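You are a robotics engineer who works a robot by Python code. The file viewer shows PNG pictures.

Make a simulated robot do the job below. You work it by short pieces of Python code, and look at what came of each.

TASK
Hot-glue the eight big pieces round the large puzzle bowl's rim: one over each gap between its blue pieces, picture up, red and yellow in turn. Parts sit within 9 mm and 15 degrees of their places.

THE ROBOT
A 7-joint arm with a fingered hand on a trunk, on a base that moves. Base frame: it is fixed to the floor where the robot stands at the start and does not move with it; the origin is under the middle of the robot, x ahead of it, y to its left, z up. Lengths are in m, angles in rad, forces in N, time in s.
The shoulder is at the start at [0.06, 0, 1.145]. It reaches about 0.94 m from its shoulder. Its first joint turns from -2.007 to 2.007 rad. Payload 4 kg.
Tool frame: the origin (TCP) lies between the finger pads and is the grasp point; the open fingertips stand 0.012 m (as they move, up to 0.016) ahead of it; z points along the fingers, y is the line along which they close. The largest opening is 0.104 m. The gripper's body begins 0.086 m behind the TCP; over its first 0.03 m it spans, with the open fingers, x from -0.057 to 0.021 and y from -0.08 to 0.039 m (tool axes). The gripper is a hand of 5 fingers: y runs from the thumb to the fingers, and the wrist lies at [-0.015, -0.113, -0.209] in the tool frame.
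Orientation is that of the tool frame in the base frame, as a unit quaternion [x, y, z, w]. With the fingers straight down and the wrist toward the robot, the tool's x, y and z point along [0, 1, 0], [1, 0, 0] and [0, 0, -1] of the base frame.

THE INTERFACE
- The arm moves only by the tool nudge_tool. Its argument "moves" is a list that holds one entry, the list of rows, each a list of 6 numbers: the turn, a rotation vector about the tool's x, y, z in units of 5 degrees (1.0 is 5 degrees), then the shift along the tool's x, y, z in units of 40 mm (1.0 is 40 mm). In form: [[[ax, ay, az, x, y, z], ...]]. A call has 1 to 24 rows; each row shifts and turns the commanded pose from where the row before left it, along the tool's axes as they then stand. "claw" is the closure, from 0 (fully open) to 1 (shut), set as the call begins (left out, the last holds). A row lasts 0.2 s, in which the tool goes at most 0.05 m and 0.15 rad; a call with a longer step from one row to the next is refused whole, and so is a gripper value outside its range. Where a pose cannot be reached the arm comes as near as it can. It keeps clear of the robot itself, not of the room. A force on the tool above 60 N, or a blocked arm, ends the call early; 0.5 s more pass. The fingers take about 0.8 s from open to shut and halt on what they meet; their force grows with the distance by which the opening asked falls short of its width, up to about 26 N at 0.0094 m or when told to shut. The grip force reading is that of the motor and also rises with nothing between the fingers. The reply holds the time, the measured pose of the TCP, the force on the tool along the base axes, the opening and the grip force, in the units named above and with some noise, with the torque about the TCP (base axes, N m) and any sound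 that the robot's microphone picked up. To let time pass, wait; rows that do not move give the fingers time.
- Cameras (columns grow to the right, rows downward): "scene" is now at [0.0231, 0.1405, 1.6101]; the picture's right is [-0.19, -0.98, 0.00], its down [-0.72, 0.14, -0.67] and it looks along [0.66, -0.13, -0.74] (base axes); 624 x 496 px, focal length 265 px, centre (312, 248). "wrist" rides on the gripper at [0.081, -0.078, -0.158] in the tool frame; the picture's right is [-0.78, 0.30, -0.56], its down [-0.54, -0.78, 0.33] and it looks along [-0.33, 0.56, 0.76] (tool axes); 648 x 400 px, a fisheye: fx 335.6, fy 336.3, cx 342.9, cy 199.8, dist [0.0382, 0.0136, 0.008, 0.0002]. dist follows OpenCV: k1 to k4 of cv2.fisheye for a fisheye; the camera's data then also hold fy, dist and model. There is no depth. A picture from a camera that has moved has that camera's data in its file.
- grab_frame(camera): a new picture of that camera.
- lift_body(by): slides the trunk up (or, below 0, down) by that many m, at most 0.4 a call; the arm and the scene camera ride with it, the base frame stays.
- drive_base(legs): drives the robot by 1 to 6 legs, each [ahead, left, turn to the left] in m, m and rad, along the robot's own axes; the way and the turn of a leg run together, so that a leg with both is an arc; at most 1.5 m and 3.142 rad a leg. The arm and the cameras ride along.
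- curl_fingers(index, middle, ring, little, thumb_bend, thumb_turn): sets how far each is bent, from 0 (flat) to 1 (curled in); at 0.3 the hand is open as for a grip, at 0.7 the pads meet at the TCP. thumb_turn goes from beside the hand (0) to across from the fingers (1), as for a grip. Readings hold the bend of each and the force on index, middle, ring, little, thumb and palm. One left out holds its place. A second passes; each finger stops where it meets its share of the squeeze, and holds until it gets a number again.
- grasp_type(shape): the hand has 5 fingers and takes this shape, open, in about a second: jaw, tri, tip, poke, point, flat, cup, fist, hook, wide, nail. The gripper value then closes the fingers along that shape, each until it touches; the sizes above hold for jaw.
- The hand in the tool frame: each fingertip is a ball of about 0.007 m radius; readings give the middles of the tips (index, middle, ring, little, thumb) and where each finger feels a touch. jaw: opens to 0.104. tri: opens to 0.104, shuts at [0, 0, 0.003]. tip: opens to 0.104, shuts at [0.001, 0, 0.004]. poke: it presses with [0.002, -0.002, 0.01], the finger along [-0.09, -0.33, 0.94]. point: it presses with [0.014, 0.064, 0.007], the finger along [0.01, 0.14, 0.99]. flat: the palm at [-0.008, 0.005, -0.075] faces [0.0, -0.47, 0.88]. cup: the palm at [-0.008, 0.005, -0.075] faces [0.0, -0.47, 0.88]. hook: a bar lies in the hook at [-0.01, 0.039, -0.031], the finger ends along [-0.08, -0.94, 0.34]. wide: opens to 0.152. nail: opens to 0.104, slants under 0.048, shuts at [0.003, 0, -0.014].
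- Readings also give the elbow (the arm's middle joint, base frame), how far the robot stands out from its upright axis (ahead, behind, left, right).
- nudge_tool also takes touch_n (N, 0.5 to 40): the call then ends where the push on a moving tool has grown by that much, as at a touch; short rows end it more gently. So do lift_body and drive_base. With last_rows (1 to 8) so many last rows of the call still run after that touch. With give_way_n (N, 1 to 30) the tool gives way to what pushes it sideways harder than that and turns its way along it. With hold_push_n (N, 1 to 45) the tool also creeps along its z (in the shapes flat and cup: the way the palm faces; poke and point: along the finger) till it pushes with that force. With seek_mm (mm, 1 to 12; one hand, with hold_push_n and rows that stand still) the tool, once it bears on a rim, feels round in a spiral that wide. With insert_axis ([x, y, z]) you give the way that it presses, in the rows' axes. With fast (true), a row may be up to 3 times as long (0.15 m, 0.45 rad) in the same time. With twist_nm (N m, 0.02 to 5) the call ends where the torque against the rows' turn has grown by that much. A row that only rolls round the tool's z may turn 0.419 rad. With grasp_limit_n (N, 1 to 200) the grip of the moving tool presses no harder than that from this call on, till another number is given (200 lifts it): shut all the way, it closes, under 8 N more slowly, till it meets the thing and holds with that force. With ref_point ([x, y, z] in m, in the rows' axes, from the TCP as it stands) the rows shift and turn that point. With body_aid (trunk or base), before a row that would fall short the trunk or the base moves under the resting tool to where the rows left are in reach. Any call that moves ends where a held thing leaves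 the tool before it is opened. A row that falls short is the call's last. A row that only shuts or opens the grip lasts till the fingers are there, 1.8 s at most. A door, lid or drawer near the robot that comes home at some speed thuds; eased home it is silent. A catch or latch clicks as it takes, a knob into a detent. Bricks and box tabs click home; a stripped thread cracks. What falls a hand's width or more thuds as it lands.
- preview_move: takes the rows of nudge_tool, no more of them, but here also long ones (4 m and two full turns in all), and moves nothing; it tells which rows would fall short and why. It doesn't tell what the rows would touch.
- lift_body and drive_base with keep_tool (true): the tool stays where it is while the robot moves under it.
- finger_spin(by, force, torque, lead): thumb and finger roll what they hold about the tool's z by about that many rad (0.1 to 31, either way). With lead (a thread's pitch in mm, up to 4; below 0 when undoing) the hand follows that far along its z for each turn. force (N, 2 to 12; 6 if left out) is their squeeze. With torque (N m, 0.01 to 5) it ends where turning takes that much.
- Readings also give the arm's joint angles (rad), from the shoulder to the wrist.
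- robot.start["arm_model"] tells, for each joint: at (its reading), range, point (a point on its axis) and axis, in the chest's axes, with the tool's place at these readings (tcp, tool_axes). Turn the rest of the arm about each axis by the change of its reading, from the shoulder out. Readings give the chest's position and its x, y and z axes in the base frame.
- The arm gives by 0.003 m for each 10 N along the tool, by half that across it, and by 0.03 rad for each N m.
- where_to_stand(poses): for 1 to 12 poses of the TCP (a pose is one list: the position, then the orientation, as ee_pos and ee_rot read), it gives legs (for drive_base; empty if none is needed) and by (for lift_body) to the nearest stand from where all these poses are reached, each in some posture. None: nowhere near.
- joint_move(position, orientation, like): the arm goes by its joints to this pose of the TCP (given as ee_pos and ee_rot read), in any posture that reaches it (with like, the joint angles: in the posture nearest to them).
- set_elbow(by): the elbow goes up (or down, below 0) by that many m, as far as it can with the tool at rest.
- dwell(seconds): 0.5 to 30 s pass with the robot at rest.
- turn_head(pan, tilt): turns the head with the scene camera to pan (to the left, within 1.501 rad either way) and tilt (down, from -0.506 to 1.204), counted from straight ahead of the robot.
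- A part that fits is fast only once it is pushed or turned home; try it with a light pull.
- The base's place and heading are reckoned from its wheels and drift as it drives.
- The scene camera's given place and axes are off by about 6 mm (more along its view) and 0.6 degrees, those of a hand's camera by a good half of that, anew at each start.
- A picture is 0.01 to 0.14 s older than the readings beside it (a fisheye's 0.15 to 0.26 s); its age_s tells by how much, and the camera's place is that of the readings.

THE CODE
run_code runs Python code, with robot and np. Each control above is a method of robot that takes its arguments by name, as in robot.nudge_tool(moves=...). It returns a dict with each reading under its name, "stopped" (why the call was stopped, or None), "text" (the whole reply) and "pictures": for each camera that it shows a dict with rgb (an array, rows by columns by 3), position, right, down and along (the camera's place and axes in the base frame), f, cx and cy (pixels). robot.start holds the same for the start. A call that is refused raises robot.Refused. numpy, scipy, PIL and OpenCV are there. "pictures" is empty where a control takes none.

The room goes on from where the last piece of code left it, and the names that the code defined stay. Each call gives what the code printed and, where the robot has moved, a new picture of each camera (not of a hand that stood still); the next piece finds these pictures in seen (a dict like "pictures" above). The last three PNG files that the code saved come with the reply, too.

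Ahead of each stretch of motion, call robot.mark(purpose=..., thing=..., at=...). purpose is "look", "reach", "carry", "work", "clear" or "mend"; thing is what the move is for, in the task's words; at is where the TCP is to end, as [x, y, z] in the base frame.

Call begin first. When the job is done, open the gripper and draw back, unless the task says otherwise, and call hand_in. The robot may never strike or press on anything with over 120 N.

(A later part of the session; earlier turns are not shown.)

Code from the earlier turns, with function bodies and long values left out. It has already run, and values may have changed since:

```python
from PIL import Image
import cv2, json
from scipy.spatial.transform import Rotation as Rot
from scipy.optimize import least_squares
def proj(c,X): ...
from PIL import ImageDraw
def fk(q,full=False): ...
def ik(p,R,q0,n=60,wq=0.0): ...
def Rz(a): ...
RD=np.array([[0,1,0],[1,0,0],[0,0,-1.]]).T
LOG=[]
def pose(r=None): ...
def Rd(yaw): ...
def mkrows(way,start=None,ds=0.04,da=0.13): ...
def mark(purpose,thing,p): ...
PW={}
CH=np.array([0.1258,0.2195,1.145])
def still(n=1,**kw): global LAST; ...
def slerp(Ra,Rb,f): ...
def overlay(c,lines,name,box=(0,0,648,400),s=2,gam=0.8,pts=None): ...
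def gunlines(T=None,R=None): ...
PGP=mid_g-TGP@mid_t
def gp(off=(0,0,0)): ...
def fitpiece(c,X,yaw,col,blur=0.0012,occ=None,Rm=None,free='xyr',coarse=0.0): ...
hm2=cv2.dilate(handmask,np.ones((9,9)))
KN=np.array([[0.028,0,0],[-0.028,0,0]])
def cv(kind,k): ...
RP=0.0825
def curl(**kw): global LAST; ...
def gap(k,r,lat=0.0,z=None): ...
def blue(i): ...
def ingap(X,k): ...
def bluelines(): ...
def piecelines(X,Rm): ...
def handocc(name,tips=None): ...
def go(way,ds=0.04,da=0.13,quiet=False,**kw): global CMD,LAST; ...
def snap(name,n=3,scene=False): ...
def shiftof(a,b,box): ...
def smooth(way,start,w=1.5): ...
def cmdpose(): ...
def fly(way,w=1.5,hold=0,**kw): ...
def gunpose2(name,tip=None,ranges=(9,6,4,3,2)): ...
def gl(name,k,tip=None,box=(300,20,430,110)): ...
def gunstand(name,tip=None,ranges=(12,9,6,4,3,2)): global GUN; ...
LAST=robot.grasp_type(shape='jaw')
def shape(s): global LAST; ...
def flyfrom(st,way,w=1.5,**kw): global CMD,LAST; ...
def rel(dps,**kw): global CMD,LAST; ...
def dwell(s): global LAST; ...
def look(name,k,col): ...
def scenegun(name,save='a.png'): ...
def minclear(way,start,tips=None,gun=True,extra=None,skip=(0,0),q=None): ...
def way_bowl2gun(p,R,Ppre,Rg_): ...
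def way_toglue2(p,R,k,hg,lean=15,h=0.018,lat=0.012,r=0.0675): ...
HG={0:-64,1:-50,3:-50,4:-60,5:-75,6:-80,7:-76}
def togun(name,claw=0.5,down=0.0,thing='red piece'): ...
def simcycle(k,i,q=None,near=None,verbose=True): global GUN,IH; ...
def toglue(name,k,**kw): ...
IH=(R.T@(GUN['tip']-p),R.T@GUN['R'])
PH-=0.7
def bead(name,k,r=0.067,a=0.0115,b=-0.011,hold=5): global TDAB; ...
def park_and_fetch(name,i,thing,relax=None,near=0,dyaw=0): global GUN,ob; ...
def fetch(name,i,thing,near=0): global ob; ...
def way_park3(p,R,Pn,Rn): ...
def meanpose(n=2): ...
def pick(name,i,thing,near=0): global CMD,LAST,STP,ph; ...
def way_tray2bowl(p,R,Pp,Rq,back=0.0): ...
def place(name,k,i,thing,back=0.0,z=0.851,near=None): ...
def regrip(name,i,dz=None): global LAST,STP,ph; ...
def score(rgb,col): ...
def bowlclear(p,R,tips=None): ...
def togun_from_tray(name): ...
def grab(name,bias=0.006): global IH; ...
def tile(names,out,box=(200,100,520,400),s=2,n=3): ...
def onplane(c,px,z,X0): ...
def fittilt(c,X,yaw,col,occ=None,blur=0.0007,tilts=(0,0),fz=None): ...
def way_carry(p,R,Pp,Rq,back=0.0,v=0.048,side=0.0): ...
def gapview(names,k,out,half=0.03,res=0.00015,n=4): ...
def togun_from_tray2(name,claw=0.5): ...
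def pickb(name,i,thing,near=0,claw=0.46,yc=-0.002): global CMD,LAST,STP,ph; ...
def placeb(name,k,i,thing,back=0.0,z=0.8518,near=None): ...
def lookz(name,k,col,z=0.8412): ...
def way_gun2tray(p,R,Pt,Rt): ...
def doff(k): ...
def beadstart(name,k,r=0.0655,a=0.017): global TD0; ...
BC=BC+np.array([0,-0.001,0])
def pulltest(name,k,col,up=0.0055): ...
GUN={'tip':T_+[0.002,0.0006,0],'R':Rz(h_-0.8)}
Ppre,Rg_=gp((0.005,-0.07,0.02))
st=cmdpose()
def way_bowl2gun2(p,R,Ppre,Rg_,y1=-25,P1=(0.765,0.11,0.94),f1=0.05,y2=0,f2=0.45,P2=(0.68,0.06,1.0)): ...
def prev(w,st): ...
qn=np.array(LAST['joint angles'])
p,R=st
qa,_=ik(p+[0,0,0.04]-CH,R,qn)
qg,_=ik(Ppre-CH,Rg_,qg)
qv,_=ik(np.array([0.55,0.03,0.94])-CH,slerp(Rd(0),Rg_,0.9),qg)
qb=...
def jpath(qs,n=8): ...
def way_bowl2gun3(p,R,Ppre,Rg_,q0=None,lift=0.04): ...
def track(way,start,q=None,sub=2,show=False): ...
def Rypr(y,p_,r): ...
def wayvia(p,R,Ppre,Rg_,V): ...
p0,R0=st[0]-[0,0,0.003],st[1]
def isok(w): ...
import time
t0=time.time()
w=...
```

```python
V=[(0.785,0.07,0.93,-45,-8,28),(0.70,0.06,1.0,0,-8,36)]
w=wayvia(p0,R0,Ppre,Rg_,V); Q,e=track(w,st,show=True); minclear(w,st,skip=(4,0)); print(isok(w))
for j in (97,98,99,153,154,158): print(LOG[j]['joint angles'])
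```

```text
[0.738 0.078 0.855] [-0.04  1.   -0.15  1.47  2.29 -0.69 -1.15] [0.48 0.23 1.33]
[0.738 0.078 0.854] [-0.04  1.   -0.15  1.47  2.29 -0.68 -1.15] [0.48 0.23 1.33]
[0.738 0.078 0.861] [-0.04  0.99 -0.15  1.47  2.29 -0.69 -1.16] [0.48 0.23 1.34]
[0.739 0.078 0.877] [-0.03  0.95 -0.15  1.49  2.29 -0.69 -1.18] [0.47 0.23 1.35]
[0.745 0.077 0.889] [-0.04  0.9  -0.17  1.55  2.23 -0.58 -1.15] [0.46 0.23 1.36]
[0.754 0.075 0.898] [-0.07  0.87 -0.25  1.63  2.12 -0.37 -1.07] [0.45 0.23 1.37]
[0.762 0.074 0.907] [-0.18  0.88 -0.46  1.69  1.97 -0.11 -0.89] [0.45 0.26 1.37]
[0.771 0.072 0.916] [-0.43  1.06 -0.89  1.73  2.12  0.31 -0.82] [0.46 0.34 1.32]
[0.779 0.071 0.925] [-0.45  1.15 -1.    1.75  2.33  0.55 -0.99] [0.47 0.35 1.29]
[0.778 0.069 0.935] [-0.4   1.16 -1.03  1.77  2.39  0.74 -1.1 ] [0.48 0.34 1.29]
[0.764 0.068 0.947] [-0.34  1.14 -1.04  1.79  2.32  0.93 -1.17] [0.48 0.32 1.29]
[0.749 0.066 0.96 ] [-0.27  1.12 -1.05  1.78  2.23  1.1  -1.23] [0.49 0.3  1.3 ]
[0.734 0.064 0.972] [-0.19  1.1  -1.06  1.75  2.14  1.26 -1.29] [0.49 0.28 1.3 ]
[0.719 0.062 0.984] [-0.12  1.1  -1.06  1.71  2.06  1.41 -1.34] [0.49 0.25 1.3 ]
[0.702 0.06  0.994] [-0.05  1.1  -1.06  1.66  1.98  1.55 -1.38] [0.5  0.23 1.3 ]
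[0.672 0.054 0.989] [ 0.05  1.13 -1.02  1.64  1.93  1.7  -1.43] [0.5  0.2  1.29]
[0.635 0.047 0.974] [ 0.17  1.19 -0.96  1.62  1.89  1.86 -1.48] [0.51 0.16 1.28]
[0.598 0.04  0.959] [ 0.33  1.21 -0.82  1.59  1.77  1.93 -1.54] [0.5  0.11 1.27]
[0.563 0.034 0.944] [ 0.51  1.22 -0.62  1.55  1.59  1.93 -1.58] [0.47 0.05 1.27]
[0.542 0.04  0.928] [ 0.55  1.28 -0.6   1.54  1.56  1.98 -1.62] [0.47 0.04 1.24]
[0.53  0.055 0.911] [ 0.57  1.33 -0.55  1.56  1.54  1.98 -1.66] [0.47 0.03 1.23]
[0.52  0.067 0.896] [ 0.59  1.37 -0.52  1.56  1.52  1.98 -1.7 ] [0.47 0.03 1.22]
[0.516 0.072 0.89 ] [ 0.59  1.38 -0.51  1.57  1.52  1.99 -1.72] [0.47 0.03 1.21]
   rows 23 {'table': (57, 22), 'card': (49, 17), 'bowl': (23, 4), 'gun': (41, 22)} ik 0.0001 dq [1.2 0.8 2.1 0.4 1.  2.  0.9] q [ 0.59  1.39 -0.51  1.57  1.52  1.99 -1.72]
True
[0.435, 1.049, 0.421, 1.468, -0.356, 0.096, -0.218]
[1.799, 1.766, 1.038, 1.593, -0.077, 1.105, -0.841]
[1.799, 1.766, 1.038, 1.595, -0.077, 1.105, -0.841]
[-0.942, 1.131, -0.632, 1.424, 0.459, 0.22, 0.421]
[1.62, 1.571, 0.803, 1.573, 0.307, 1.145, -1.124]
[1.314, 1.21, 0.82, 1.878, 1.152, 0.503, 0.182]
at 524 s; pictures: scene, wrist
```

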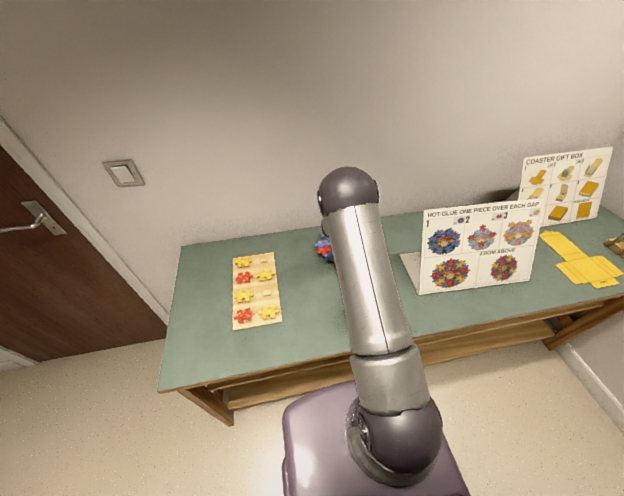

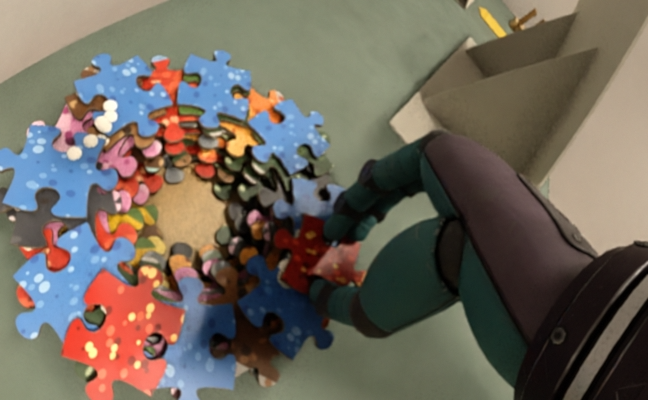

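```python
rng=np.random.default_rng(0); res=[]; t0=time.time()
def randV(rng):
    return [(rng.uniform(0.73,0.85),rng.uniform(0.03,0.24),rng.uniform(0.9,1.0),rng.uniform(-60,30),rng.uniform(-25,25),rng.uniform(-20,40)),(rng.uniform(0.67,0.76),rng.uniform(0.03,0.1),rng.uniform(0.97,1.03),rng.uniform(-15,30),rng.uniform(-15,15),rng.uniform(15,50))]
while time.time()-t0<50:
    V=randV(rng); w=wayvia(p0,R0,Ppre,Rg_,V); Q,e=track(w,st,sub=1)
    res.append((np.abs(Q[-1]-qg).max(),len(Q)-1,np.abs(np.diff(Q,axis=0)).max()/0.2,e,V,Q[-1]))
print(len(res))
for r_ in sorted([r_ for r_ in res if r_[0]<0.7],key=lambda r_:r_[1])[:25]: print(round(r_[0],2),r_[1],round(r_[2],1),np.round(r_[4][0],2).tolist(),np.round(r_[4][1],2).tolist(),r_[5].round(1))
```

```text
161
0.61 23 1.9 [0.78, 0.24, 0.97, -34.91, 2.36, 28.02] [0.69, 0.05, 0.99, 1.33, 13.18, 37.65] [ 1.   1.3  0.1  1.6  1.1  1.6 -1.6]
0.13 26 2.2 [0.77, 0.12, 1.0, -9.4, -12.06, -5.5] [0.75, 0.05, 0.98, -2.03, 2.58, 34.39] [ 1.4  1.4  0.6  1.6  0.6  1.3 -1.3]
0.52 26 1.3 [0.79, 0.21, 0.95, -17.16, -12.09, -10.63] [0.73, 0.09, 1.01, 1.6, 2.27, 34.72] [ 1.1  1.3  0.2  1.6  1.   1.5 -1.6]
0.37 26 2.9 [0.78, 0.19, 0.95, -43.5, -10.2, 14.46] [0.68, 0.03, 1.0, 19.3, 3.42, 26.35] [ 1.7  1.6  0.9  1.6  0.1  1.1 -1. ]
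0.47 27 1.5 [0.82, 0.07, 0.93, -6.4, -7.21, 24.17] [0.72, 0.04, 1.01, -14.37, -11.65, 20.64] [ 1.2  1.3  0.2  1.6  1.   1.5 -1.5]
0.66 27 3.0 [0.8, 0.11, 0.96, -58.5, -16.75, 12.39] [0.72, 0.04, 1.01, 22.85, -6.4, 33.25] [ 1.8  1.8  1.1  1.6 -0.2  1.1 -0.8]
0.56 27 2.7 [0.79, 0.19, 0.97, -26.78, -0.19, 27.94] [0.69, 0.04, 1.03, 24.29, 11.23, 31.7] [ 1.1  1.3  0.1  1.6  1.   1.5 -1.6]
0.57 27 2.9 [0.8, 0.24, 0.97, -42.2, 4.93, 33.48] [0.72, 0.06, 1.01, 5.43, 3.99, 15.25] [ 1.1  1.3  0.1  1.6  1.1  1.5 -1.6]
0.1 27 2.2 [0.74, 0.15, 0.9, -21.44, -4.24, -14.87] [0.68, 0.07, 0.97, 17.93, -3.94, 24.2] [ 1.4  1.4  0.6  1.6  0.6  1.2 -1.3]
0.59 28 1.0 [0.78, 0.22, 0.9, 14.04, -4.23, 29.79] [0.67, 0.06, 0.97, 14.37, -6.78, 39.59] [ 1.1  1.3  0.1  1.6  1.1  1.5 -1.6]
0.56 28 2.4 [0.81, 0.15, 0.97, -19.09, -19.51, -2.22] [0.72, 0.06, 0.98, 22.14, -2.0, 44.59] [ 1.8  1.8  1.   1.6 -0.1  1.1 -0.8]
0.59 28 2.4 [0.83, 0.08, 0.91, -5.84, -17.67, -16.83] [0.74, 0.06, 1.02, 18.48, -8.97, 17.97] [ 1.8  1.8  1.1  1.6 -0.1  1.1 -0.8]
0.23 28 2.6 [0.74, 0.11, 0.95, -1.3, -8.19, -5.08] [0.75, 0.03, 1.03, -8.28, -8.07, 40.61] [ 1.6  1.6  0.8  1.6  0.3  1.1 -1.1]
0.64 29 3.1 [0.79, 0.13, 0.92, 8.08, -19.14, -5.16] [0.74, 0.06, 1.02, 12.07, 8.69, 21.56] [ 1.8  1.8  1.1  1.6 -0.1  1.1 -0.8]
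0.68 30 3.2 [0.76, 0.19, 0.96, 5.32, -20.86, 1.16] [0.72, 0.06, 0.97, -6.27, 13.35, 20.69] [ 1.8  1.8  1.1  1.6 -0.2  1.1 -0.7]
0.3 30 2.5 [0.84, 0.11, 0.98, 20.58, -13.68, -18.05] [0.69, 0.08, 0.97, 10.39, -9.26, 41.83] [ 1.7  1.6  0.9  1.6  0.2  1.1 -1. ]
0.05 32 2.4 [0.79, 0.1, 0.97, 16.06, -8.88, -10.71] [0.76, 0.09, 0.99, 21.65, -12.31, 46.94] [ 1.5  1.4  0.6  1.6  0.5  1.2 -1.3]
at 524 s; pictures: none, as the robot has not moved
```

```python
for V in ([(0.78,0.17,0.96,-18,-10,-5),(0.72,0.06,1.0,5,0,33)],[(0.775,0.20,0.95,-22,-9,-3),(0.70,0.06,1.0,8,0,33)],[(0.77,0.21,0.95,-28,-7,5),(0.69,0.055,1.0,8,2,33)],[(0.77,0.15,0.96,-15,-11,-5),(0.72,0.06,0.99,5,-2,33)]):
    out=[]
    for t in range(8):
        V2=[tuple(np.array(v)+(t>0)*rng.normal(size=6)*[0.008,0.008,0.008,3,2.5,3]) for v in V]
        w=wayvia(p0,R0,Ppre,Rg_,V2); Q,e=track(w,st,sub=2); out.append((round(Q[-1][2],1),round(Q[-1][5],1),round(np.abs(np.diff(Q,axis=0)).max()/0.2,1)))
    w=wayvia(p0,R0,Ppre,Rg_,V); print(V,np.array(out).tolist(),isok(w)); minclear(w,st,skip=(4,0))
```

```text
[(0.78, 0.17, 0.96, -18, -10, -5), (0.72, 0.06, 1.0, 5, 0, 33)] [[0.4, 1.3, 1.9], [0.9, 1.1, 2.2], [0.4, 1.3, 2.0], [0.6, 1.2, 1.8], [0.3, 1.4, 1.9], [0.6, 1.2, 1.8], [0.5, 1.3, 2.3], [0.3, 1.4, 2.0]] True
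   rows 25 {'table': (57, 24), 'card': (44, 18), 'bowl': (25, 4), 'gun': (41, 24)} ik 0.0001 dq [1.7 0.5 1.4 0.4 1.9 1.1 0.8] q [ 1.28  1.33  0.36  1.57  0.83  1.36 -1.46]
[(0.775, 0.2, 0.95, -22, -9, -3), (0.7, 0.06, 1.0, 8, 0, 33)] [[0.4, 1.3, 2.3], [0.5, 1.3, 2.0], [2.3, -1.8, 3.1], [0.6, 1.2, 2.4], [0.5, 1.3, 2.3], [2.3, -1.8, 2.5], [0.8, 1.1, 2.2], [2.3, -1.8, 3.0]] True
   rows 25 {'table': (57, 24), 'card': (49, 18), 'bowl': (24, 4), 'gun': (41, 24)} ik 0.0002 dq [1.9 0.5 1.6 0.5 2.3 1.2 1.3] q [ 1.3   1.34  0.4   1.57  0.79  1.34 -1.44]
[(0.77, 0.21, 0.95, -28, -7, 5), (0.69, 0.055, 1.0, 8, 2, 33)] [[-0.4, 1.9, 1.8], [-0.3, 1.8, 1.5], [-0.5, 2.0, 2.3], [0.7, 1.2, 2.8], [-0.3, 1.8, 1.4], [2.3, -1.8, 2.8], [2.3, -1.8, 3.4], [-0.3, 1.8, 1.4]] True
   rows 24 {'table': (57, 23), 'card': (49, 17), 'bowl': (24, 4), 'gun': (41, 23)} ik 0.0002 dq [2.  0.5 1.6 0.5 2.7 1.2 1.5] q [ 1.33  1.36  0.43  1.57  0.76  1.32 -1.42]
[(0.77, 0.15, 0.96, -15, -11, -5), (0.72, 0.06, 0.99, 5, -2, 33)] [[0.7, 1.2, 2.1], [2.3, -1.8, 3.3], [0.9, 1.1, 2.1], [0.6, 1.2, 1.9], [0.6, 1.2, 1.9], [0.8, 1.1, 2.0], [0.5, 1.3, 1.8], [0.8, 1.2, 2.2]] True
   rows 25 {'table': (57, 24), 'card': (43, 18), 'bowl': (25, 4), 'gun': (41, 24)} ik 0.0001 dq [1.7 0.4 1.5 0.4 2.1 1.  1.1] q [ 1.53  1.48  0.7   1.57  0.46  1.19 -1.22]
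at 524 s; pictures: scene, wrist
```

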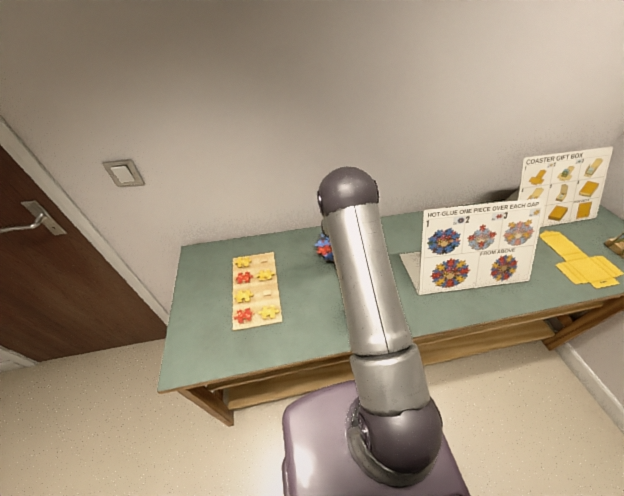

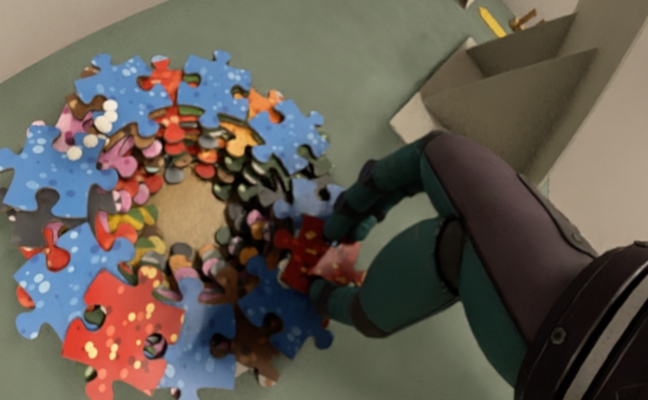

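```python
def wayvia(p,R,Ppre,Rg_,V,sp=1.0):
    return [(p+[0,0,0.001],R,1,1,2),(p+[0,0,0.03],R,0.02)]+[(np.array(v[:3]),Rypr(*v[3:]),0.046*sp,0.145*sp) for v in V]+[((0.55,0.03,0.94),slerp(Rd(0),Rg_,0.9),0.046*sp,0.145*sp),(Ppre,Rg_,0.027)]
V4=[(0.78,0.17,0.96,-18,-10,-5),(0.72,0.06,1.0,5,0,33)]
def togunvia(name,V,claw=0.5,down=0.003,sp=1.0):
    Ppre,Rg_=gp((0.005,-0.07,0.02)); st=cmdpose()
    w=wayvia(st[0]-[0,0,down],st[1],Ppre,Rg_,V,sp); minclear(w,st,skip=(4,0))
    if len(smooth(w,st,1.5))>24: print('too long'); return False
    mark('reach','glue gun',Ppre)
    fly(w,claw=claw,grasp_limit_n=200)
    if LAST['stopped']: return False
    shape('jaw'); snap(name,3,scene=True); gunstand(name)
    overlay(cv('W',name),gunlines()+bluelines(),'a.png'); return True
print(togunvia('h0',V4,sp=1.02))
```

```text
rows 25 {'table': (57, 24), 'card': (44, 18), 'bowl': (23, 4), 'gun': (41, 24)} ik 0.0002 dq [1.7 0.5 1.5 0.4 1.9 1.1 1. ] q [ 1.28  1.33  0.36  1.57  0.83  1.36 -1.46]
too long
False
at 524 s; pictures: none, as the robot has not moved
```

```python
print(togunvia('h0',V4,sp=1.07))
```

```text
rows 24 {'table': (57, 23), 'card': (45, 17), 'bowl': (24, 4), 'gun': (41, 23)} ik 0.0002 dq [1.6 0.5 1.5 0.5 1.7 1.2 1.1] q [ 1.28  1.34  0.37  1.57  0.82  1.36 -1.46]
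t=530.4 stop=None p=[0.5151 0.072  0.8897] ypr=[  7.2 -10.4  75. ] F=[ 0.   0.  -0.4] w=0.0516 gf=0.0 bend=[0.5, 0.5, 0.95, 0.96, 0.5, 1.0] ff=[0.1, 0.1, 0.0, 0.0, 0.1, 0.0]
   q=[1.333, 1.365, 0.436, 1.564, 0.756, 1.318, -1.414] elbow=[ 0.2632 -0.1153  1.2177] chest=[0.1257 0.2181 1.1479]
   err mm [-1.3 -0.4  0.2] deg [ 0.18  0.24 -0.2 ]
   rows 24 fast took 6.9
t=531.2 stop=None p=[0.5153 0.0721 0.8899] ypr=[  7.2 -10.4  75. ] F=[0.3 0.6 0.2] w=0.098 gf=0.0 bend=[0.31, 0.3, 0.33, 0.4, 0.33, 0.97] ff=[0.1, 0.0, 0.0, 0.0, 0.0, 0.0]
   q=[1.333, 1.365, 0.436, 1.564, 0.756, 1.318, -1.414] elbow=[ 0.2632 -0.1153  1.2177] chest=[0.1257 0.2181 1.1479]
track [0.6342 0.1518 0.9389] [ 4.2 -0.   0. ] n 104 / 104 med 0.26 inl 0.97
True
at 531 s; pictures: scene, wrist, a.png
```

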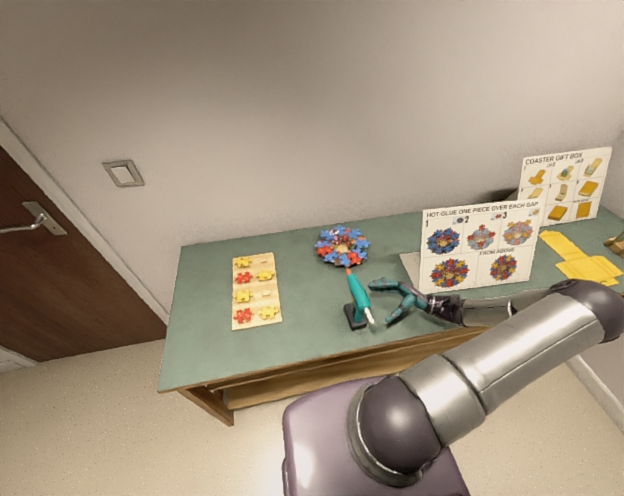

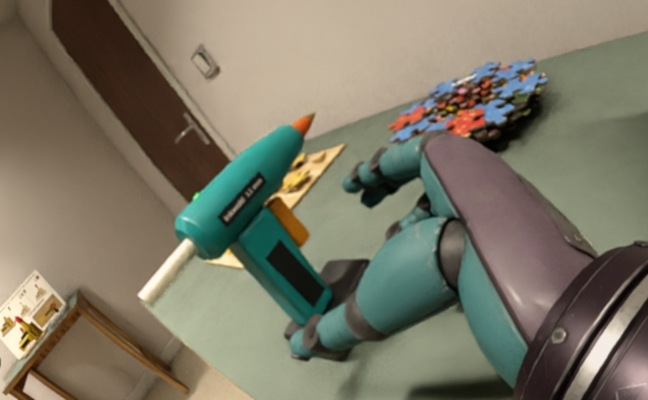

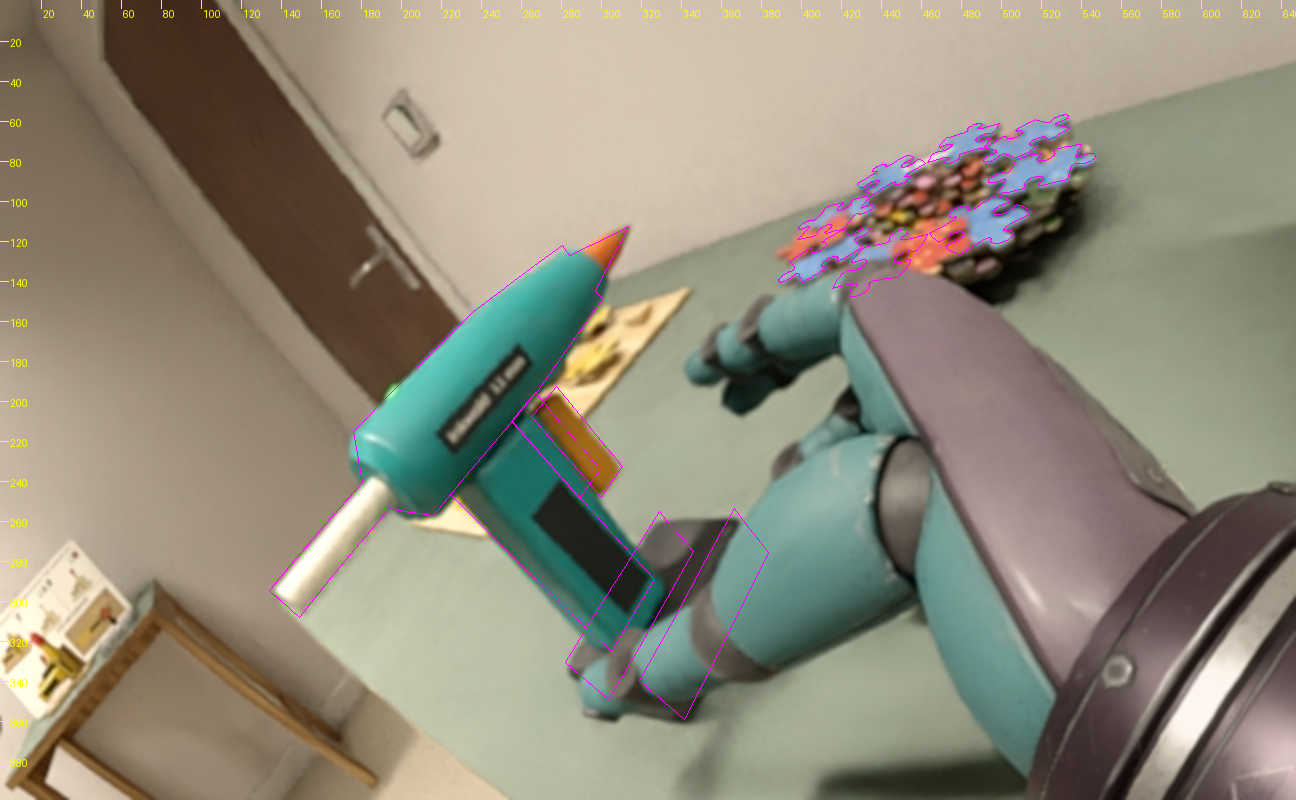

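```python
def bowlfit(name,occ=None,thr=0.75,fz=True):
    c=cv('W',name); occ=handocc(name) if occ is None else occ; O=[]
    for i in range(8):
        X,yaw=blue(i)
        if (X-c['position'])@c['along']<0.05: continue
        r=fitpiece(c,X,yaw,'b',occ=occ)
        if r and r[2]>thr and r[3]>0.6: O.append((X,yaw,r))
    def f(x): return np.concatenate([(proj(c,BC+np.r_[x[:2],x[3]*fz]*0.001+(X-BC+KN@Rz(yaw).T)@Rz(x[2]).T)-proj(c,r[0]+KN@Rz(r[1]).T)).ravel() for X,yaw,r in O]+[[x[3]*0.2]])
    s=least_squares(f,np.zeros(4),loss='soft_l1'); print(name,'n',len(O),'bowl dx,dy,dphi,dz',s.x.round(2),'rms',np.sqrt((s.fun**2).mean()).round(2)); return s.x
for nm in ('g15','g17','g18','g19'): bowlfit(nm)
bowlfit('h0',hm2)
def gapmap(name,k,out='a.png',res=0.0001,z=0.8385,extra=()):
    c=cv('W',name); rs=np.arange(0.125,0.04,-res); ls=np.arange(0.045,-0.045,-res); Rg_,Lg=np.meshgrid(rs,ls,indexing='ij')
    X=np.r_[BC[:2],z]+np.c_[Rg_.ravel(),Lg.ravel(),0*Lg.ravel()]@Rz(PH+45*k).T
    px=proj(c,X).reshape(Rg_.shape+(2,)).astype(np.float32); I=Image.fromarray(cv2.remap(c['rgb'],px[...,0],px[...,1],cv2.INTER_CUBIC)); d=ImageDraw.Draw(I)
    xy=lambda g:((0.045-g[1])/res,(0.125-g[0])/res)
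    for r_ in np.arange(0.05,0.121,0.01): d.text((2,xy((r_,0))[1]-5),f'- {r_:.2f}',fill=(255,255,0))
    for l_ in np.arange(-0.04,0.041,0.01): d.text((xy((0,l_))[0]-2,2),f'| {l_:.2f}',fill=(255,255,0))
    for L in [piecelines(gap(k,RP,0,z),Rz(PH+45*k))]+list(extra): d.line([xy(ingap(x,k)) for x in L],fill=(255,0,255))
    if out: I.save(out)
    return I
gapmap('g19',0)
q=simcycle(0,2)
```

```text
g15 n 4 bowl dx,dy,dphi,dz [ 0.68 -0.03 -0.21 -0.17] rms 0.16
g17 n 4 bowl dx,dy,dphi,dz [-0.73  0.68 -1.23  0.24] rms 0.21
g18 n 4 bowl dx,dy,dphi,dz [ 0.66  0.87 -0.9   0.54] rms 0.35
g19 n 4 bowl dx,dy,dphi,dz [ 0.66  0.88 -0.9   0.54] rms 0.35
h0 n 2 bowl dx,dy,dphi,dz [-1.36 -0.05 -0.26 -0.82] rms 0.17
   rows 20 {'table': (26, 3), 'bowl': (36, 17)} ik 0.0002 dq [0.2 0.2 0.1 0.2 0.4 0.3 0.7] q [ 0.87  1.2   0.71  1.64  1.71  0.48 -0.01]
   rows 10 {'table': (22, 7), 'card': (67, 2), 'bowl': (36, 2)} ik 0.0001 dq [0.4 0.2 0.3 0.4 0.9 0.7 1.4] q [ 1.35  1.39  0.46  1.77  0.81  1.13 -1.57]
   rows 15 {'tray': (61, 12), 'gun': (54, 4)} ik 0.0002 dq [2.1 1.1 1.6 0.5 0.3 1.2 1.1] q [-0.99  1.18 -0.72  1.43  0.83  0.24  0.08]
   rows 11 {'table': (41, 10), 'tray': (37, 2), 'wall': (14, 8), 'bowl': (-4, 10)} ik 0.0001 dq [0.9 0.5 0.7 1.1 0.1 0.9 1.2] q [-0.27  1.63 -1.32  0.53  0.76  1.12  1.25]
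   elbow [0.52 0.31 1.12]
   rows 21 {'table': (57, 20), 'wall': (24, 4), 'card': (58, 12), 'bowl': (26, 4), 'gun': (41, 20)} ik 0.0002 dq [1.  1.  1.2 1.6 1.1 1.1 2.4] q [ 0.77  1.31 -0.26  1.57  1.34  1.79 -1.69]
   elbow [ 0.43 -0.02  1.24]
at 531 s; pictures: a.png
```

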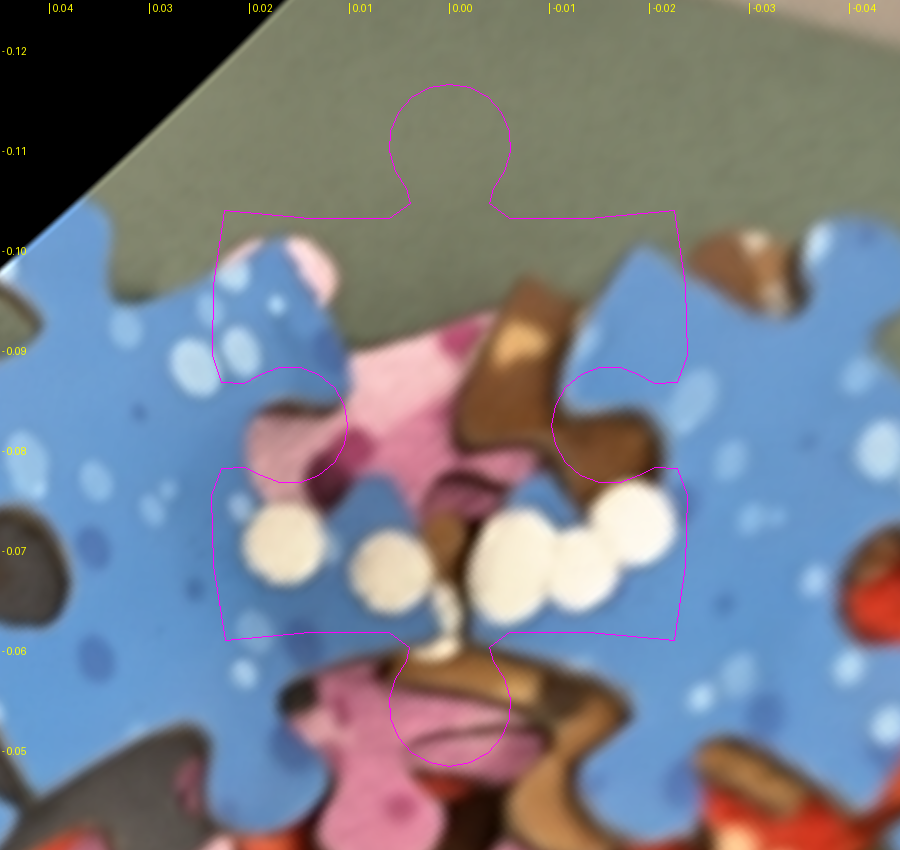

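```python
BC=BC+np.array([0.0003,0.0007,0]); PH=14.7
def grab(name,bias=0.006):
    global IH
    Pg_,Rg_=gp((bias,-0.0058,0.003))
    mark('reach','glue gun',Pg_)
    fly([(gp((bias+0.001,-0.035,0.01))[0],Rg_,0.02),(Pg_,Rg_,0.012)],claw=0)
    print('   offset',GUN['R'].T@(pose()[0]-GUN['tip'])-PGP)
    if LAST['stopped'] or max(LAST['finger forces'])>0.6: print('TOUCHED'); return False
    still(6,claw=1,grasp_limit_n=8); print(LAST['fingertips'],LAST.get('touch'))
    snap(name,3); p,R=pose(); IH=(R.T@(GUN['tip']-p),R.T@GUN['R']); T,Rg=gunpose2(name)
    Fg=((np.array(LAST['fingertips'])-IH[0])@IH[1]); print('fingers on gun',Fg.round(4)[[0,1,4]].tolist())
    f=LAST['finger forces']
    return abs(Fg[0,1])<0.0045 and -0.059<Fg[0,2]<-0.045 and Fg[1,0]<-0.097 and f[0]>3.0 and 0.8<f[1]<f[0]+0.8 and f[4]>4.5
def hover(name,k,a=0.0125,r=0.0675):
    o=Rz(PH+45*k).T@(doff(k)+Rz(HG[k]+60)@[0.004,0,0]); toglue(name,k,lat=a-o[1],r=r-o[0]); return bowlfit(name,hm2)
ok=grab('h1'); print(ok)
if ok: hover('h2',0,a=-0.0125,r=0.067)
```

```text
t=533.0 stop=None p=[0.5156 0.1367 0.8726] ypr=[  7.2 -10.8  75. ] F=[-0.   0.4  0.3] w=0.098 gf=0.0 bend=[0.31, 0.3, 0.3, 0.3, 0.33, 0.97] ff=[0.0, 0.0, 0.1, 0.0, 0.0, 0.0]
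   q=[1.306, 1.405, 0.459, 1.702, 0.805, 1.169, -1.538] elbow=[ 0.2744 -0.1155  1.2082] chest=[0.1258 0.2183 1.1483]
   err mm [ 0.8 -1.1  0.1] deg [ 0.23 -0.1   0.13]
   rows 6  took 1.8
   offset [ 0.0067 -0.007   0.0031]
t=537.5 stop=None p=[0.5158 0.1363 0.8727] ypr=[  7.2 -11.   75. ] F=[ 0.4 -0.7 -0.7] w=0.0475 gf=7.7 bend=[0.37, 0.64, 0.55, 0.55, 0.53, 1.0] ff=[0.1, 5.8, 0.0, 0.1, 5.5, 0.0]
   q=[1.307, 1.407, 0.459, 1.702, 0.805, 1.171, -1.539] elbow=[ 0.2717 -0.1146  1.2056] chest=[0.1258 0.2181 1.1483]
[[0.0057, 0.0462, 0.0061], [-0.0126, 0.014, 0.005], [-0.0269, 0.027, 0.0008], [-0.043, 0.0295, -0.0122], [-0.0002, -0.0297, 0.0031]] [None, [-0.0095, 0.0083, 0.0049], None, None, [-0.0008, -0.0241, 0.0031]]
track [0.6343 0.1527 0.9397] [ 4.9 -0.   0.4] n 96 / 104 med 0.26 inl 0.99
   tip px [356.3  71.8]
fingers on gun [[-0.074, 0.0034, -0.0546], [-0.1021, -0.0037, -0.0777], [-0.1474, -0.004, -0.0737]]
False
at 538 s; pictures: scene, wrist
```

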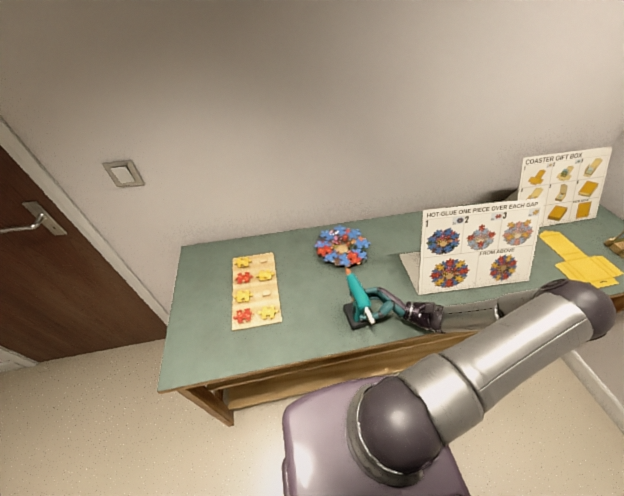

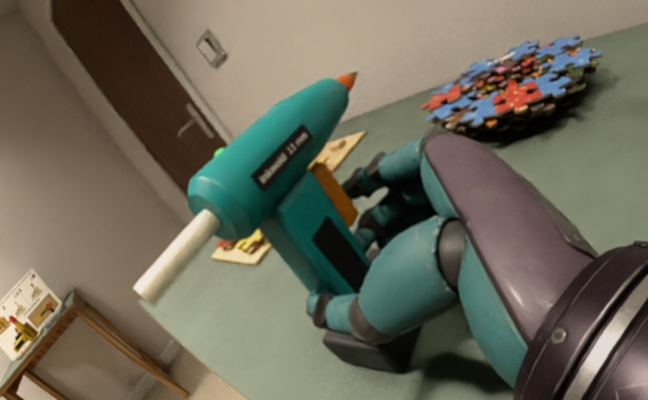

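```python
still(3,claw=1,grasp_limit_n=14.5); print(LAST['fingertips'],LAST.get('touch'))
snap('h1b',3); T,Rg=gunpose2('h1b'); print('fingers on gun',((np.array(LAST['fingertips'])-IH[0])@IH[1]).round(4)[[0,1,4]].tolist())
```

```text
t=538.4 stop=None p=[0.5154 0.1367 0.8723] ypr=[  7.2 -11.   75. ] F=[-1.4 -0.3 -0.3] w=0.0447 gf=14.7 bend=[0.43, 0.63, 0.56, 0.56, 0.53, 1.0] ff=[0.9, 9.3, 0.0, 0.0, 10.7, 0.0]
   q=[1.307, 1.407, 0.459, 1.702, 0.805, 1.169, -1.539] elbow=[ 0.2731 -0.1133  1.2047] chest=[0.1257 0.2182 1.1482]
[[0.0049, 0.0415, 0.0058], [-0.0108, 0.015, 0.0049], [-0.0275, 0.0264, 0.0011], [-0.0428, 0.028, -0.0119], [-0.0005, -0.0277, 0.003]] [[0.0069, 0.0349, 0.0053], [-0.0096, 0.0105, 0.0047], None, None, [-0.0004, -0.0225, 0.0032]]
track [0.6346 0.1542 0.9399] [ 5.6 -0.   0.6] n 97 / 104 med 0.26 inl 0.99
   tip px [355.2  71.3]
fingers on gun [[-0.0792, 0.0023, -0.0567], [-0.1023, -0.0035, -0.0763], [-0.1462, -0.0038, -0.0741]]
at 538 s; pictures: scene, wrist
```

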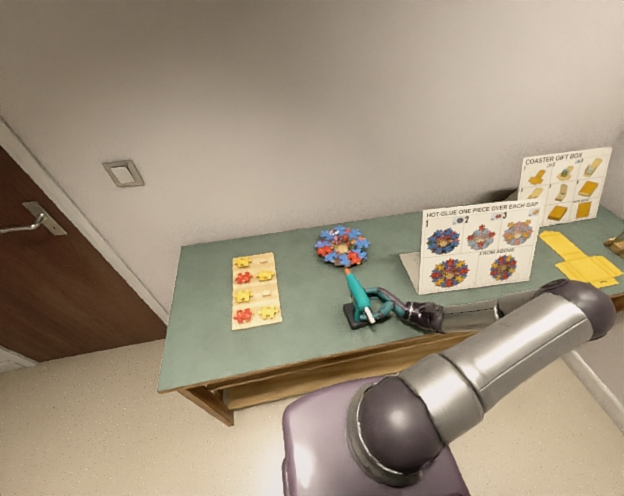

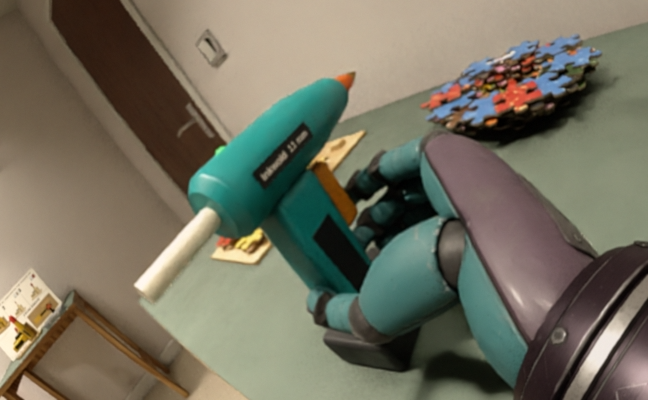

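```python
curl(index=0.8,middle=0.8,thumb_bend=0.8)
snap('h1c',3); T,Rg=gunpose2('h1c'); print('fingers on gun',((np.array(LAST['fingertips'])-IH[0])@IH[1]).round(4)[[0,1,4]].tolist())
```

```text
t=539.4 stop=None p=[0.5153 0.1364 0.8728] ypr=[  7.3 -10.6  74.9] F=[-0.8 -1.2 -0.1] w=0.0537 gf=6.6 bend=[0.44, 0.62, 0.57, 0.57, 0.63, 1.0] ff=[4.9, 1.2, 0.0, 0.0, 6.7, 0.1]
   q=[1.306, 1.401, 0.457, 1.703, 0.805, 1.169, -1.532] elbow=[ 0.2759 -0.1169  1.2087] chest=[0.1257 0.2182 1.1483]
   tips [[0.0063, 0.0402, 0.0058], [-0.0108, 0.015, 0.0049], [-0.0271, 0.0252, 0.0009], [-0.0425, 0.0268, -0.0113], [0.0004, -0.0281, 0.0055]] touch [[0.007, 0.035, 0.0066], [-0.0107, 0.0109, 0.0055], None, None, [-0.0019, -0.0232, 0.0054]]
track [0.6349 0.1518 0.942 ] [ 4.3 -0.2  0.4] n 95 / 104 med 0.26 inl 0.98
   tip px [356.8  70.2]
fingers on gun [[-0.0809, 0.0028, -0.0554], [-0.1024, -0.0038, -0.0759], [-0.1469, -0.0027, -0.0733]]
at 539 s; pictures: scene, wrist
```

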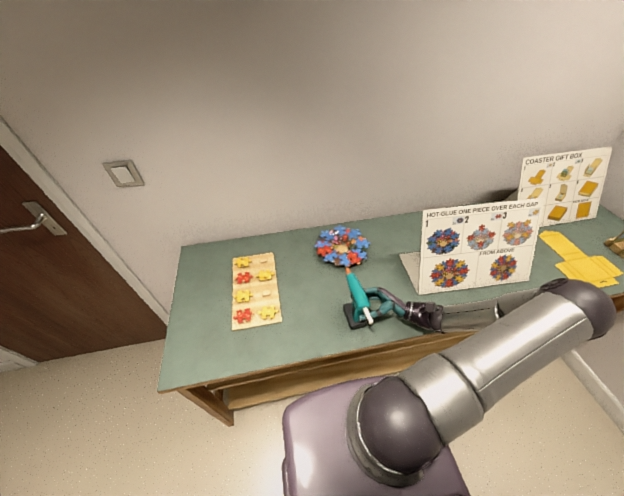

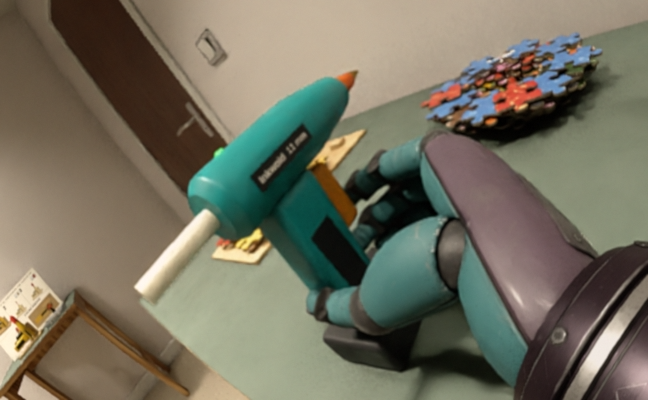

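```python
still(4,grasp_limit_n=16); print(LAST['fingertips'],LAST.get('touch'))
```

```text
t=540.3 stop=None p=[0.5152 0.1364 0.8728] ypr=[  7.3 -10.6  74.9] F=[-0.4 -0.9  0.8] w=0.0536 gf=5.8 bend=[0.44, 0.62, 0.57, 0.57, 0.67, 1.0] ff=[5.3, 0.4, 0.0, 0.0, 6.4, 0.0]
   q=[1.306, 1.401, 0.457, 1.703, 0.805, 1.169, -1.532] elbow=[ 0.2759 -0.1169  1.2087] chest=[0.1257 0.2182 1.1483]
[[0.0063, 0.0402, 0.0058], [-0.011, 0.0173, 0.0043], [-0.0271, 0.0252, 0.0009], [-0.0425, 0.0268, -0.0113], [0.0003, -0.0278, 0.006]] [[0.0062, 0.034, 0.0053], [-0.0091, 0.0105, 0.0038], None, None, [-0.0012, -0.023, 0.0062]]
at 540 s; pictures: scene, wrist
```

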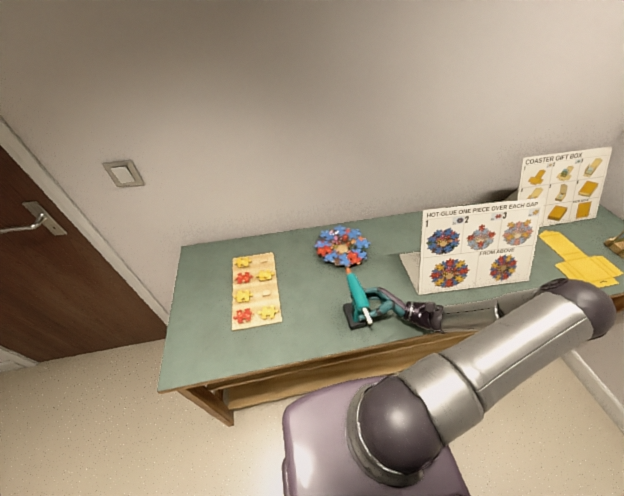

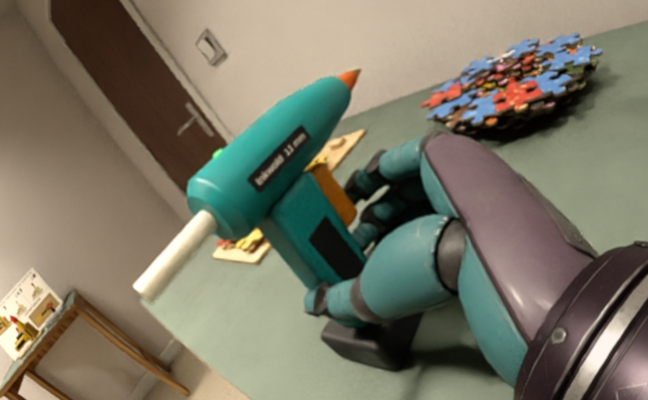

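```python
def closegun(name):
    global IH
    still(6,claw=1,grasp_limit_n=8); print(LAST['fingertips'],LAST.get('touch'))
    snap(name,3); p,R=pose(); IH=(R.T@(GUN['tip']-p),R.T@GUN['R']); T,Rg=gunpose2(name)
    Fg=((np.array(LAST['fingertips'])-IH[0])@IH[1]); print('fingers on gun',Fg.round(4)[[0,1,4]].tolist())
    f=LAST['finger forces']
    return abs(Fg[0,1])<0.0045 and -0.059<Fg[0,2]<-0.045 and Fg[1,0]<-0.097 and f[0]>3.0 and 0.8<f[1]<f[0]+0.8 and f[4]>4.5
def grab(name,bias=0.006,y=-0.0078):
    Pg_,Rg_=gp((bias,y,0.003))
    mark('reach','glue gun',Pg_)
    fly([(gp((bias+0.001,-0.035,0.01))[0],Rg_,0.02),(Pg_,Rg_,0.012)],claw=0)
    print('   offset',GUN['R'].T@(pose()[0]-GUN['tip'])-PGP)
    if LAST['stopped'] or max(LAST['finger forces'])>0.6: print('TOUCHED'); return False
    return closegun(name)
mark('mend','glue gun',pose()[0])
d=GUN['R']@[-0.0005,-0.0025,0]
rel([[0,0,0],d/2,d/2],claw=0,grasp_limit_n=200)
snap('h1d',3); gunstand('h1d'); print('   offset',GUN['R'].T@(pose()[0]-GUN['tip'])-PGP, GUN['R'].T@(PW['h1d'][0]-GUN['tip'])-PGP,LAST['fingertips'])
```

```text
t=542.8 stop=None p=[0.5157 0.1366 0.8731] ypr=[  7.2 -10.8  75. ] F=[-0.1 -0.1  0.5] w=0.103 gf=0.0 bend=[0.31, 0.3, 0.3, 0.33, 0.3, 0.97] ff=[0.0, 0.1, 0.1, 0.1, 0.0, 0.0]
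   q=[1.309, 1.403, 0.457, 1.702, 0.803, 1.173, -1.536] elbow=[ 0.2723 -0.1175  1.207 ] chest=[0.1257 0.2183 1.1483]
track [0.6349 0.1486 0.9412] [2. 0. 0.] n 94 / 104 med 0.25 inl 0.98
   offset [ 0.0066 -0.0086  0.0036] [ 0.0069 -0.0088  0.0051] [[0.0057, 0.0577, 0.0026], [-0.0105, 0.0583, 0.0038], [-0.0271, 0.0594, 0.0008], [-0.0428, 0.0536, -0.0173], [0.0002, -0.0595, 0.0022]]
at 543 s; pictures: scene, wrist
```

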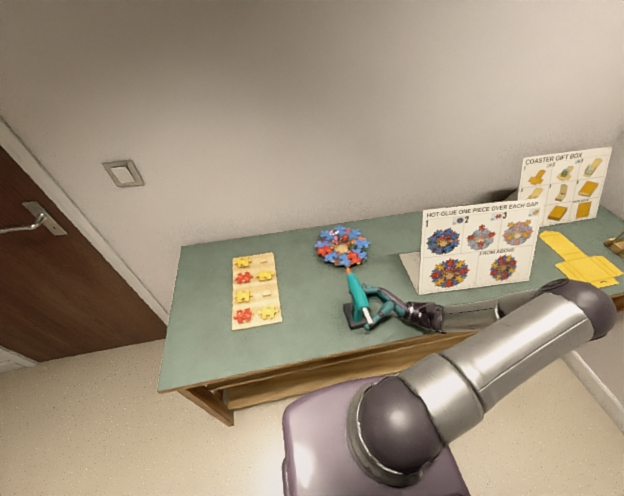

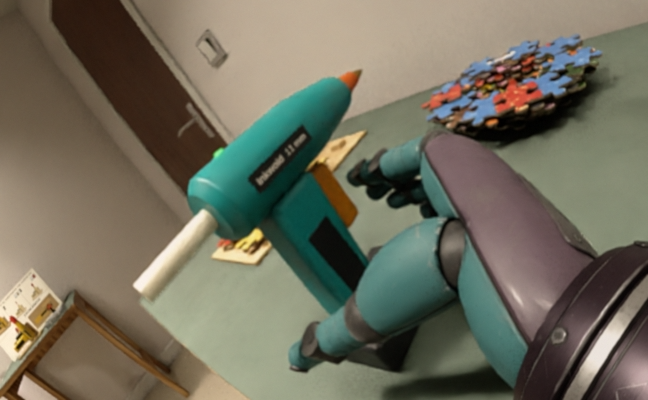

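```python
Pg_,Rg_=gp((0.0055,-0.009,0.003)); go([(Pg_,Rg_)])
print('   offset',GUN['R'].T@(pose()[0]-GUN['tip'])-PGP)
ok=closegun('h1e'); print(ok)
```

```text
t=543.6 stop=None p=[0.5156 0.1362 0.8726] ypr=[  5.  -10.5  74.4] F=[0.8 0.5 0.1] w=0.103 gf=0.1 bend=[0.31, 0.3, 0.3, 0.33, 0.3, 0.97] ff=[0.0, 0.1, 0.0, 0.0, 0.0, 0.0]
   q=[1.332, 1.401, 0.461, 1.73, 0.826, 1.141, -1.559] elbow=[ 0.2645 -0.1168  1.2078] chest=[0.1258 0.2183 1.1483]
   err mm [ 1.  -0.   0.1] deg [-0.31  0.06  0.08]
   offset [ 0.0065 -0.009   0.0031]
t=547.8 stop=None p=[0.5152 0.135  0.8717] ypr=[  5.  -10.5  74.4] F=[-0.  -0.7  0.2] w=0.0481 gf=8.0 bend=[0.36, 0.61, 0.52, 0.53, 0.54, 1.0] ff=[0.0, 5.5, 0.0, 0.1, 5.3, 0.0]
   q=[1.332, 1.4, 0.459, 1.728, 0.824, 1.143, -1.557] elbow=[ 0.2631 -0.1192  1.2088] chest=[0.1258 0.2182 1.1483]
[[0.0056, 0.0493, 0.0059], [-0.0115, 0.0194, 0.0055], [-0.0289, 0.0305, 0.0005], [-0.0421, 0.0312, -0.0123], [0.0001, -0.0247, 0.0027]] [None, [-0.0099, 0.0155, 0.004], None, None, [-0.0013, -0.0194, 0.0025]]
track [0.6374 0.1506 0.9405] [ 2.8 -0.1  0.7] n 96 / 104 med 0.25 inl 0.98
   tip px [353.7  70.4]
fingers on gun [[-0.076, -0.0016, -0.0546], [-0.1023, -0.0078, -0.076], [-0.1478, -0.0092, -0.0723]]
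False
at 548 s; pictures: scene, wrist
```

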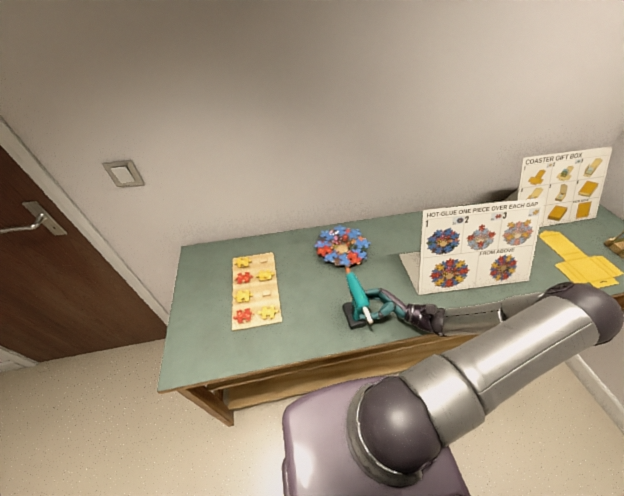

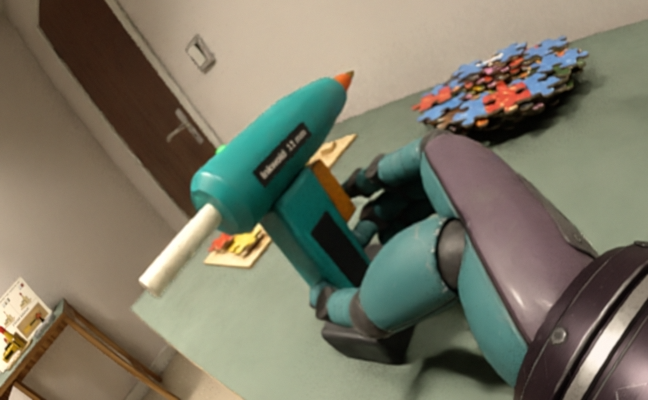

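```python
curl(index=0.8)
```

```text
t=548.9 stop=None p=[0.5154 0.1352 0.8717] ypr=[  5.1 -10.5  74.5] F=[ 0.9 -1.2  0. ] w=0.0564 gf=7.1 bend=[0.38, 0.62, 0.52, 0.53, 0.55, 1.0] ff=[4.3, 3.1, 0.1, 0.0, 6.7, 0.1]
   q=[1.332, 1.4, 0.459, 1.73, 0.826, 1.141, -1.555] elbow=[ 0.2631 -0.1192  1.2088] chest=[0.1258 0.2182 1.1483]
   tips [[0.0077, 0.0445, 0.0069], [-0.0109, 0.0166, 0.0045], [-0.0289, 0.0305, 0.0005], [-0.0421, 0.0312, -0.0123], [-0.0002, -0.027, 0.0026]] touch [[0.0087, 0.0367, -0.0012], [-0.0098, 0.0122, 0.0037], None, None, [-0.0006, -0.0211, 0.0036]]
at 549 s; pictures: scene, wrist
```

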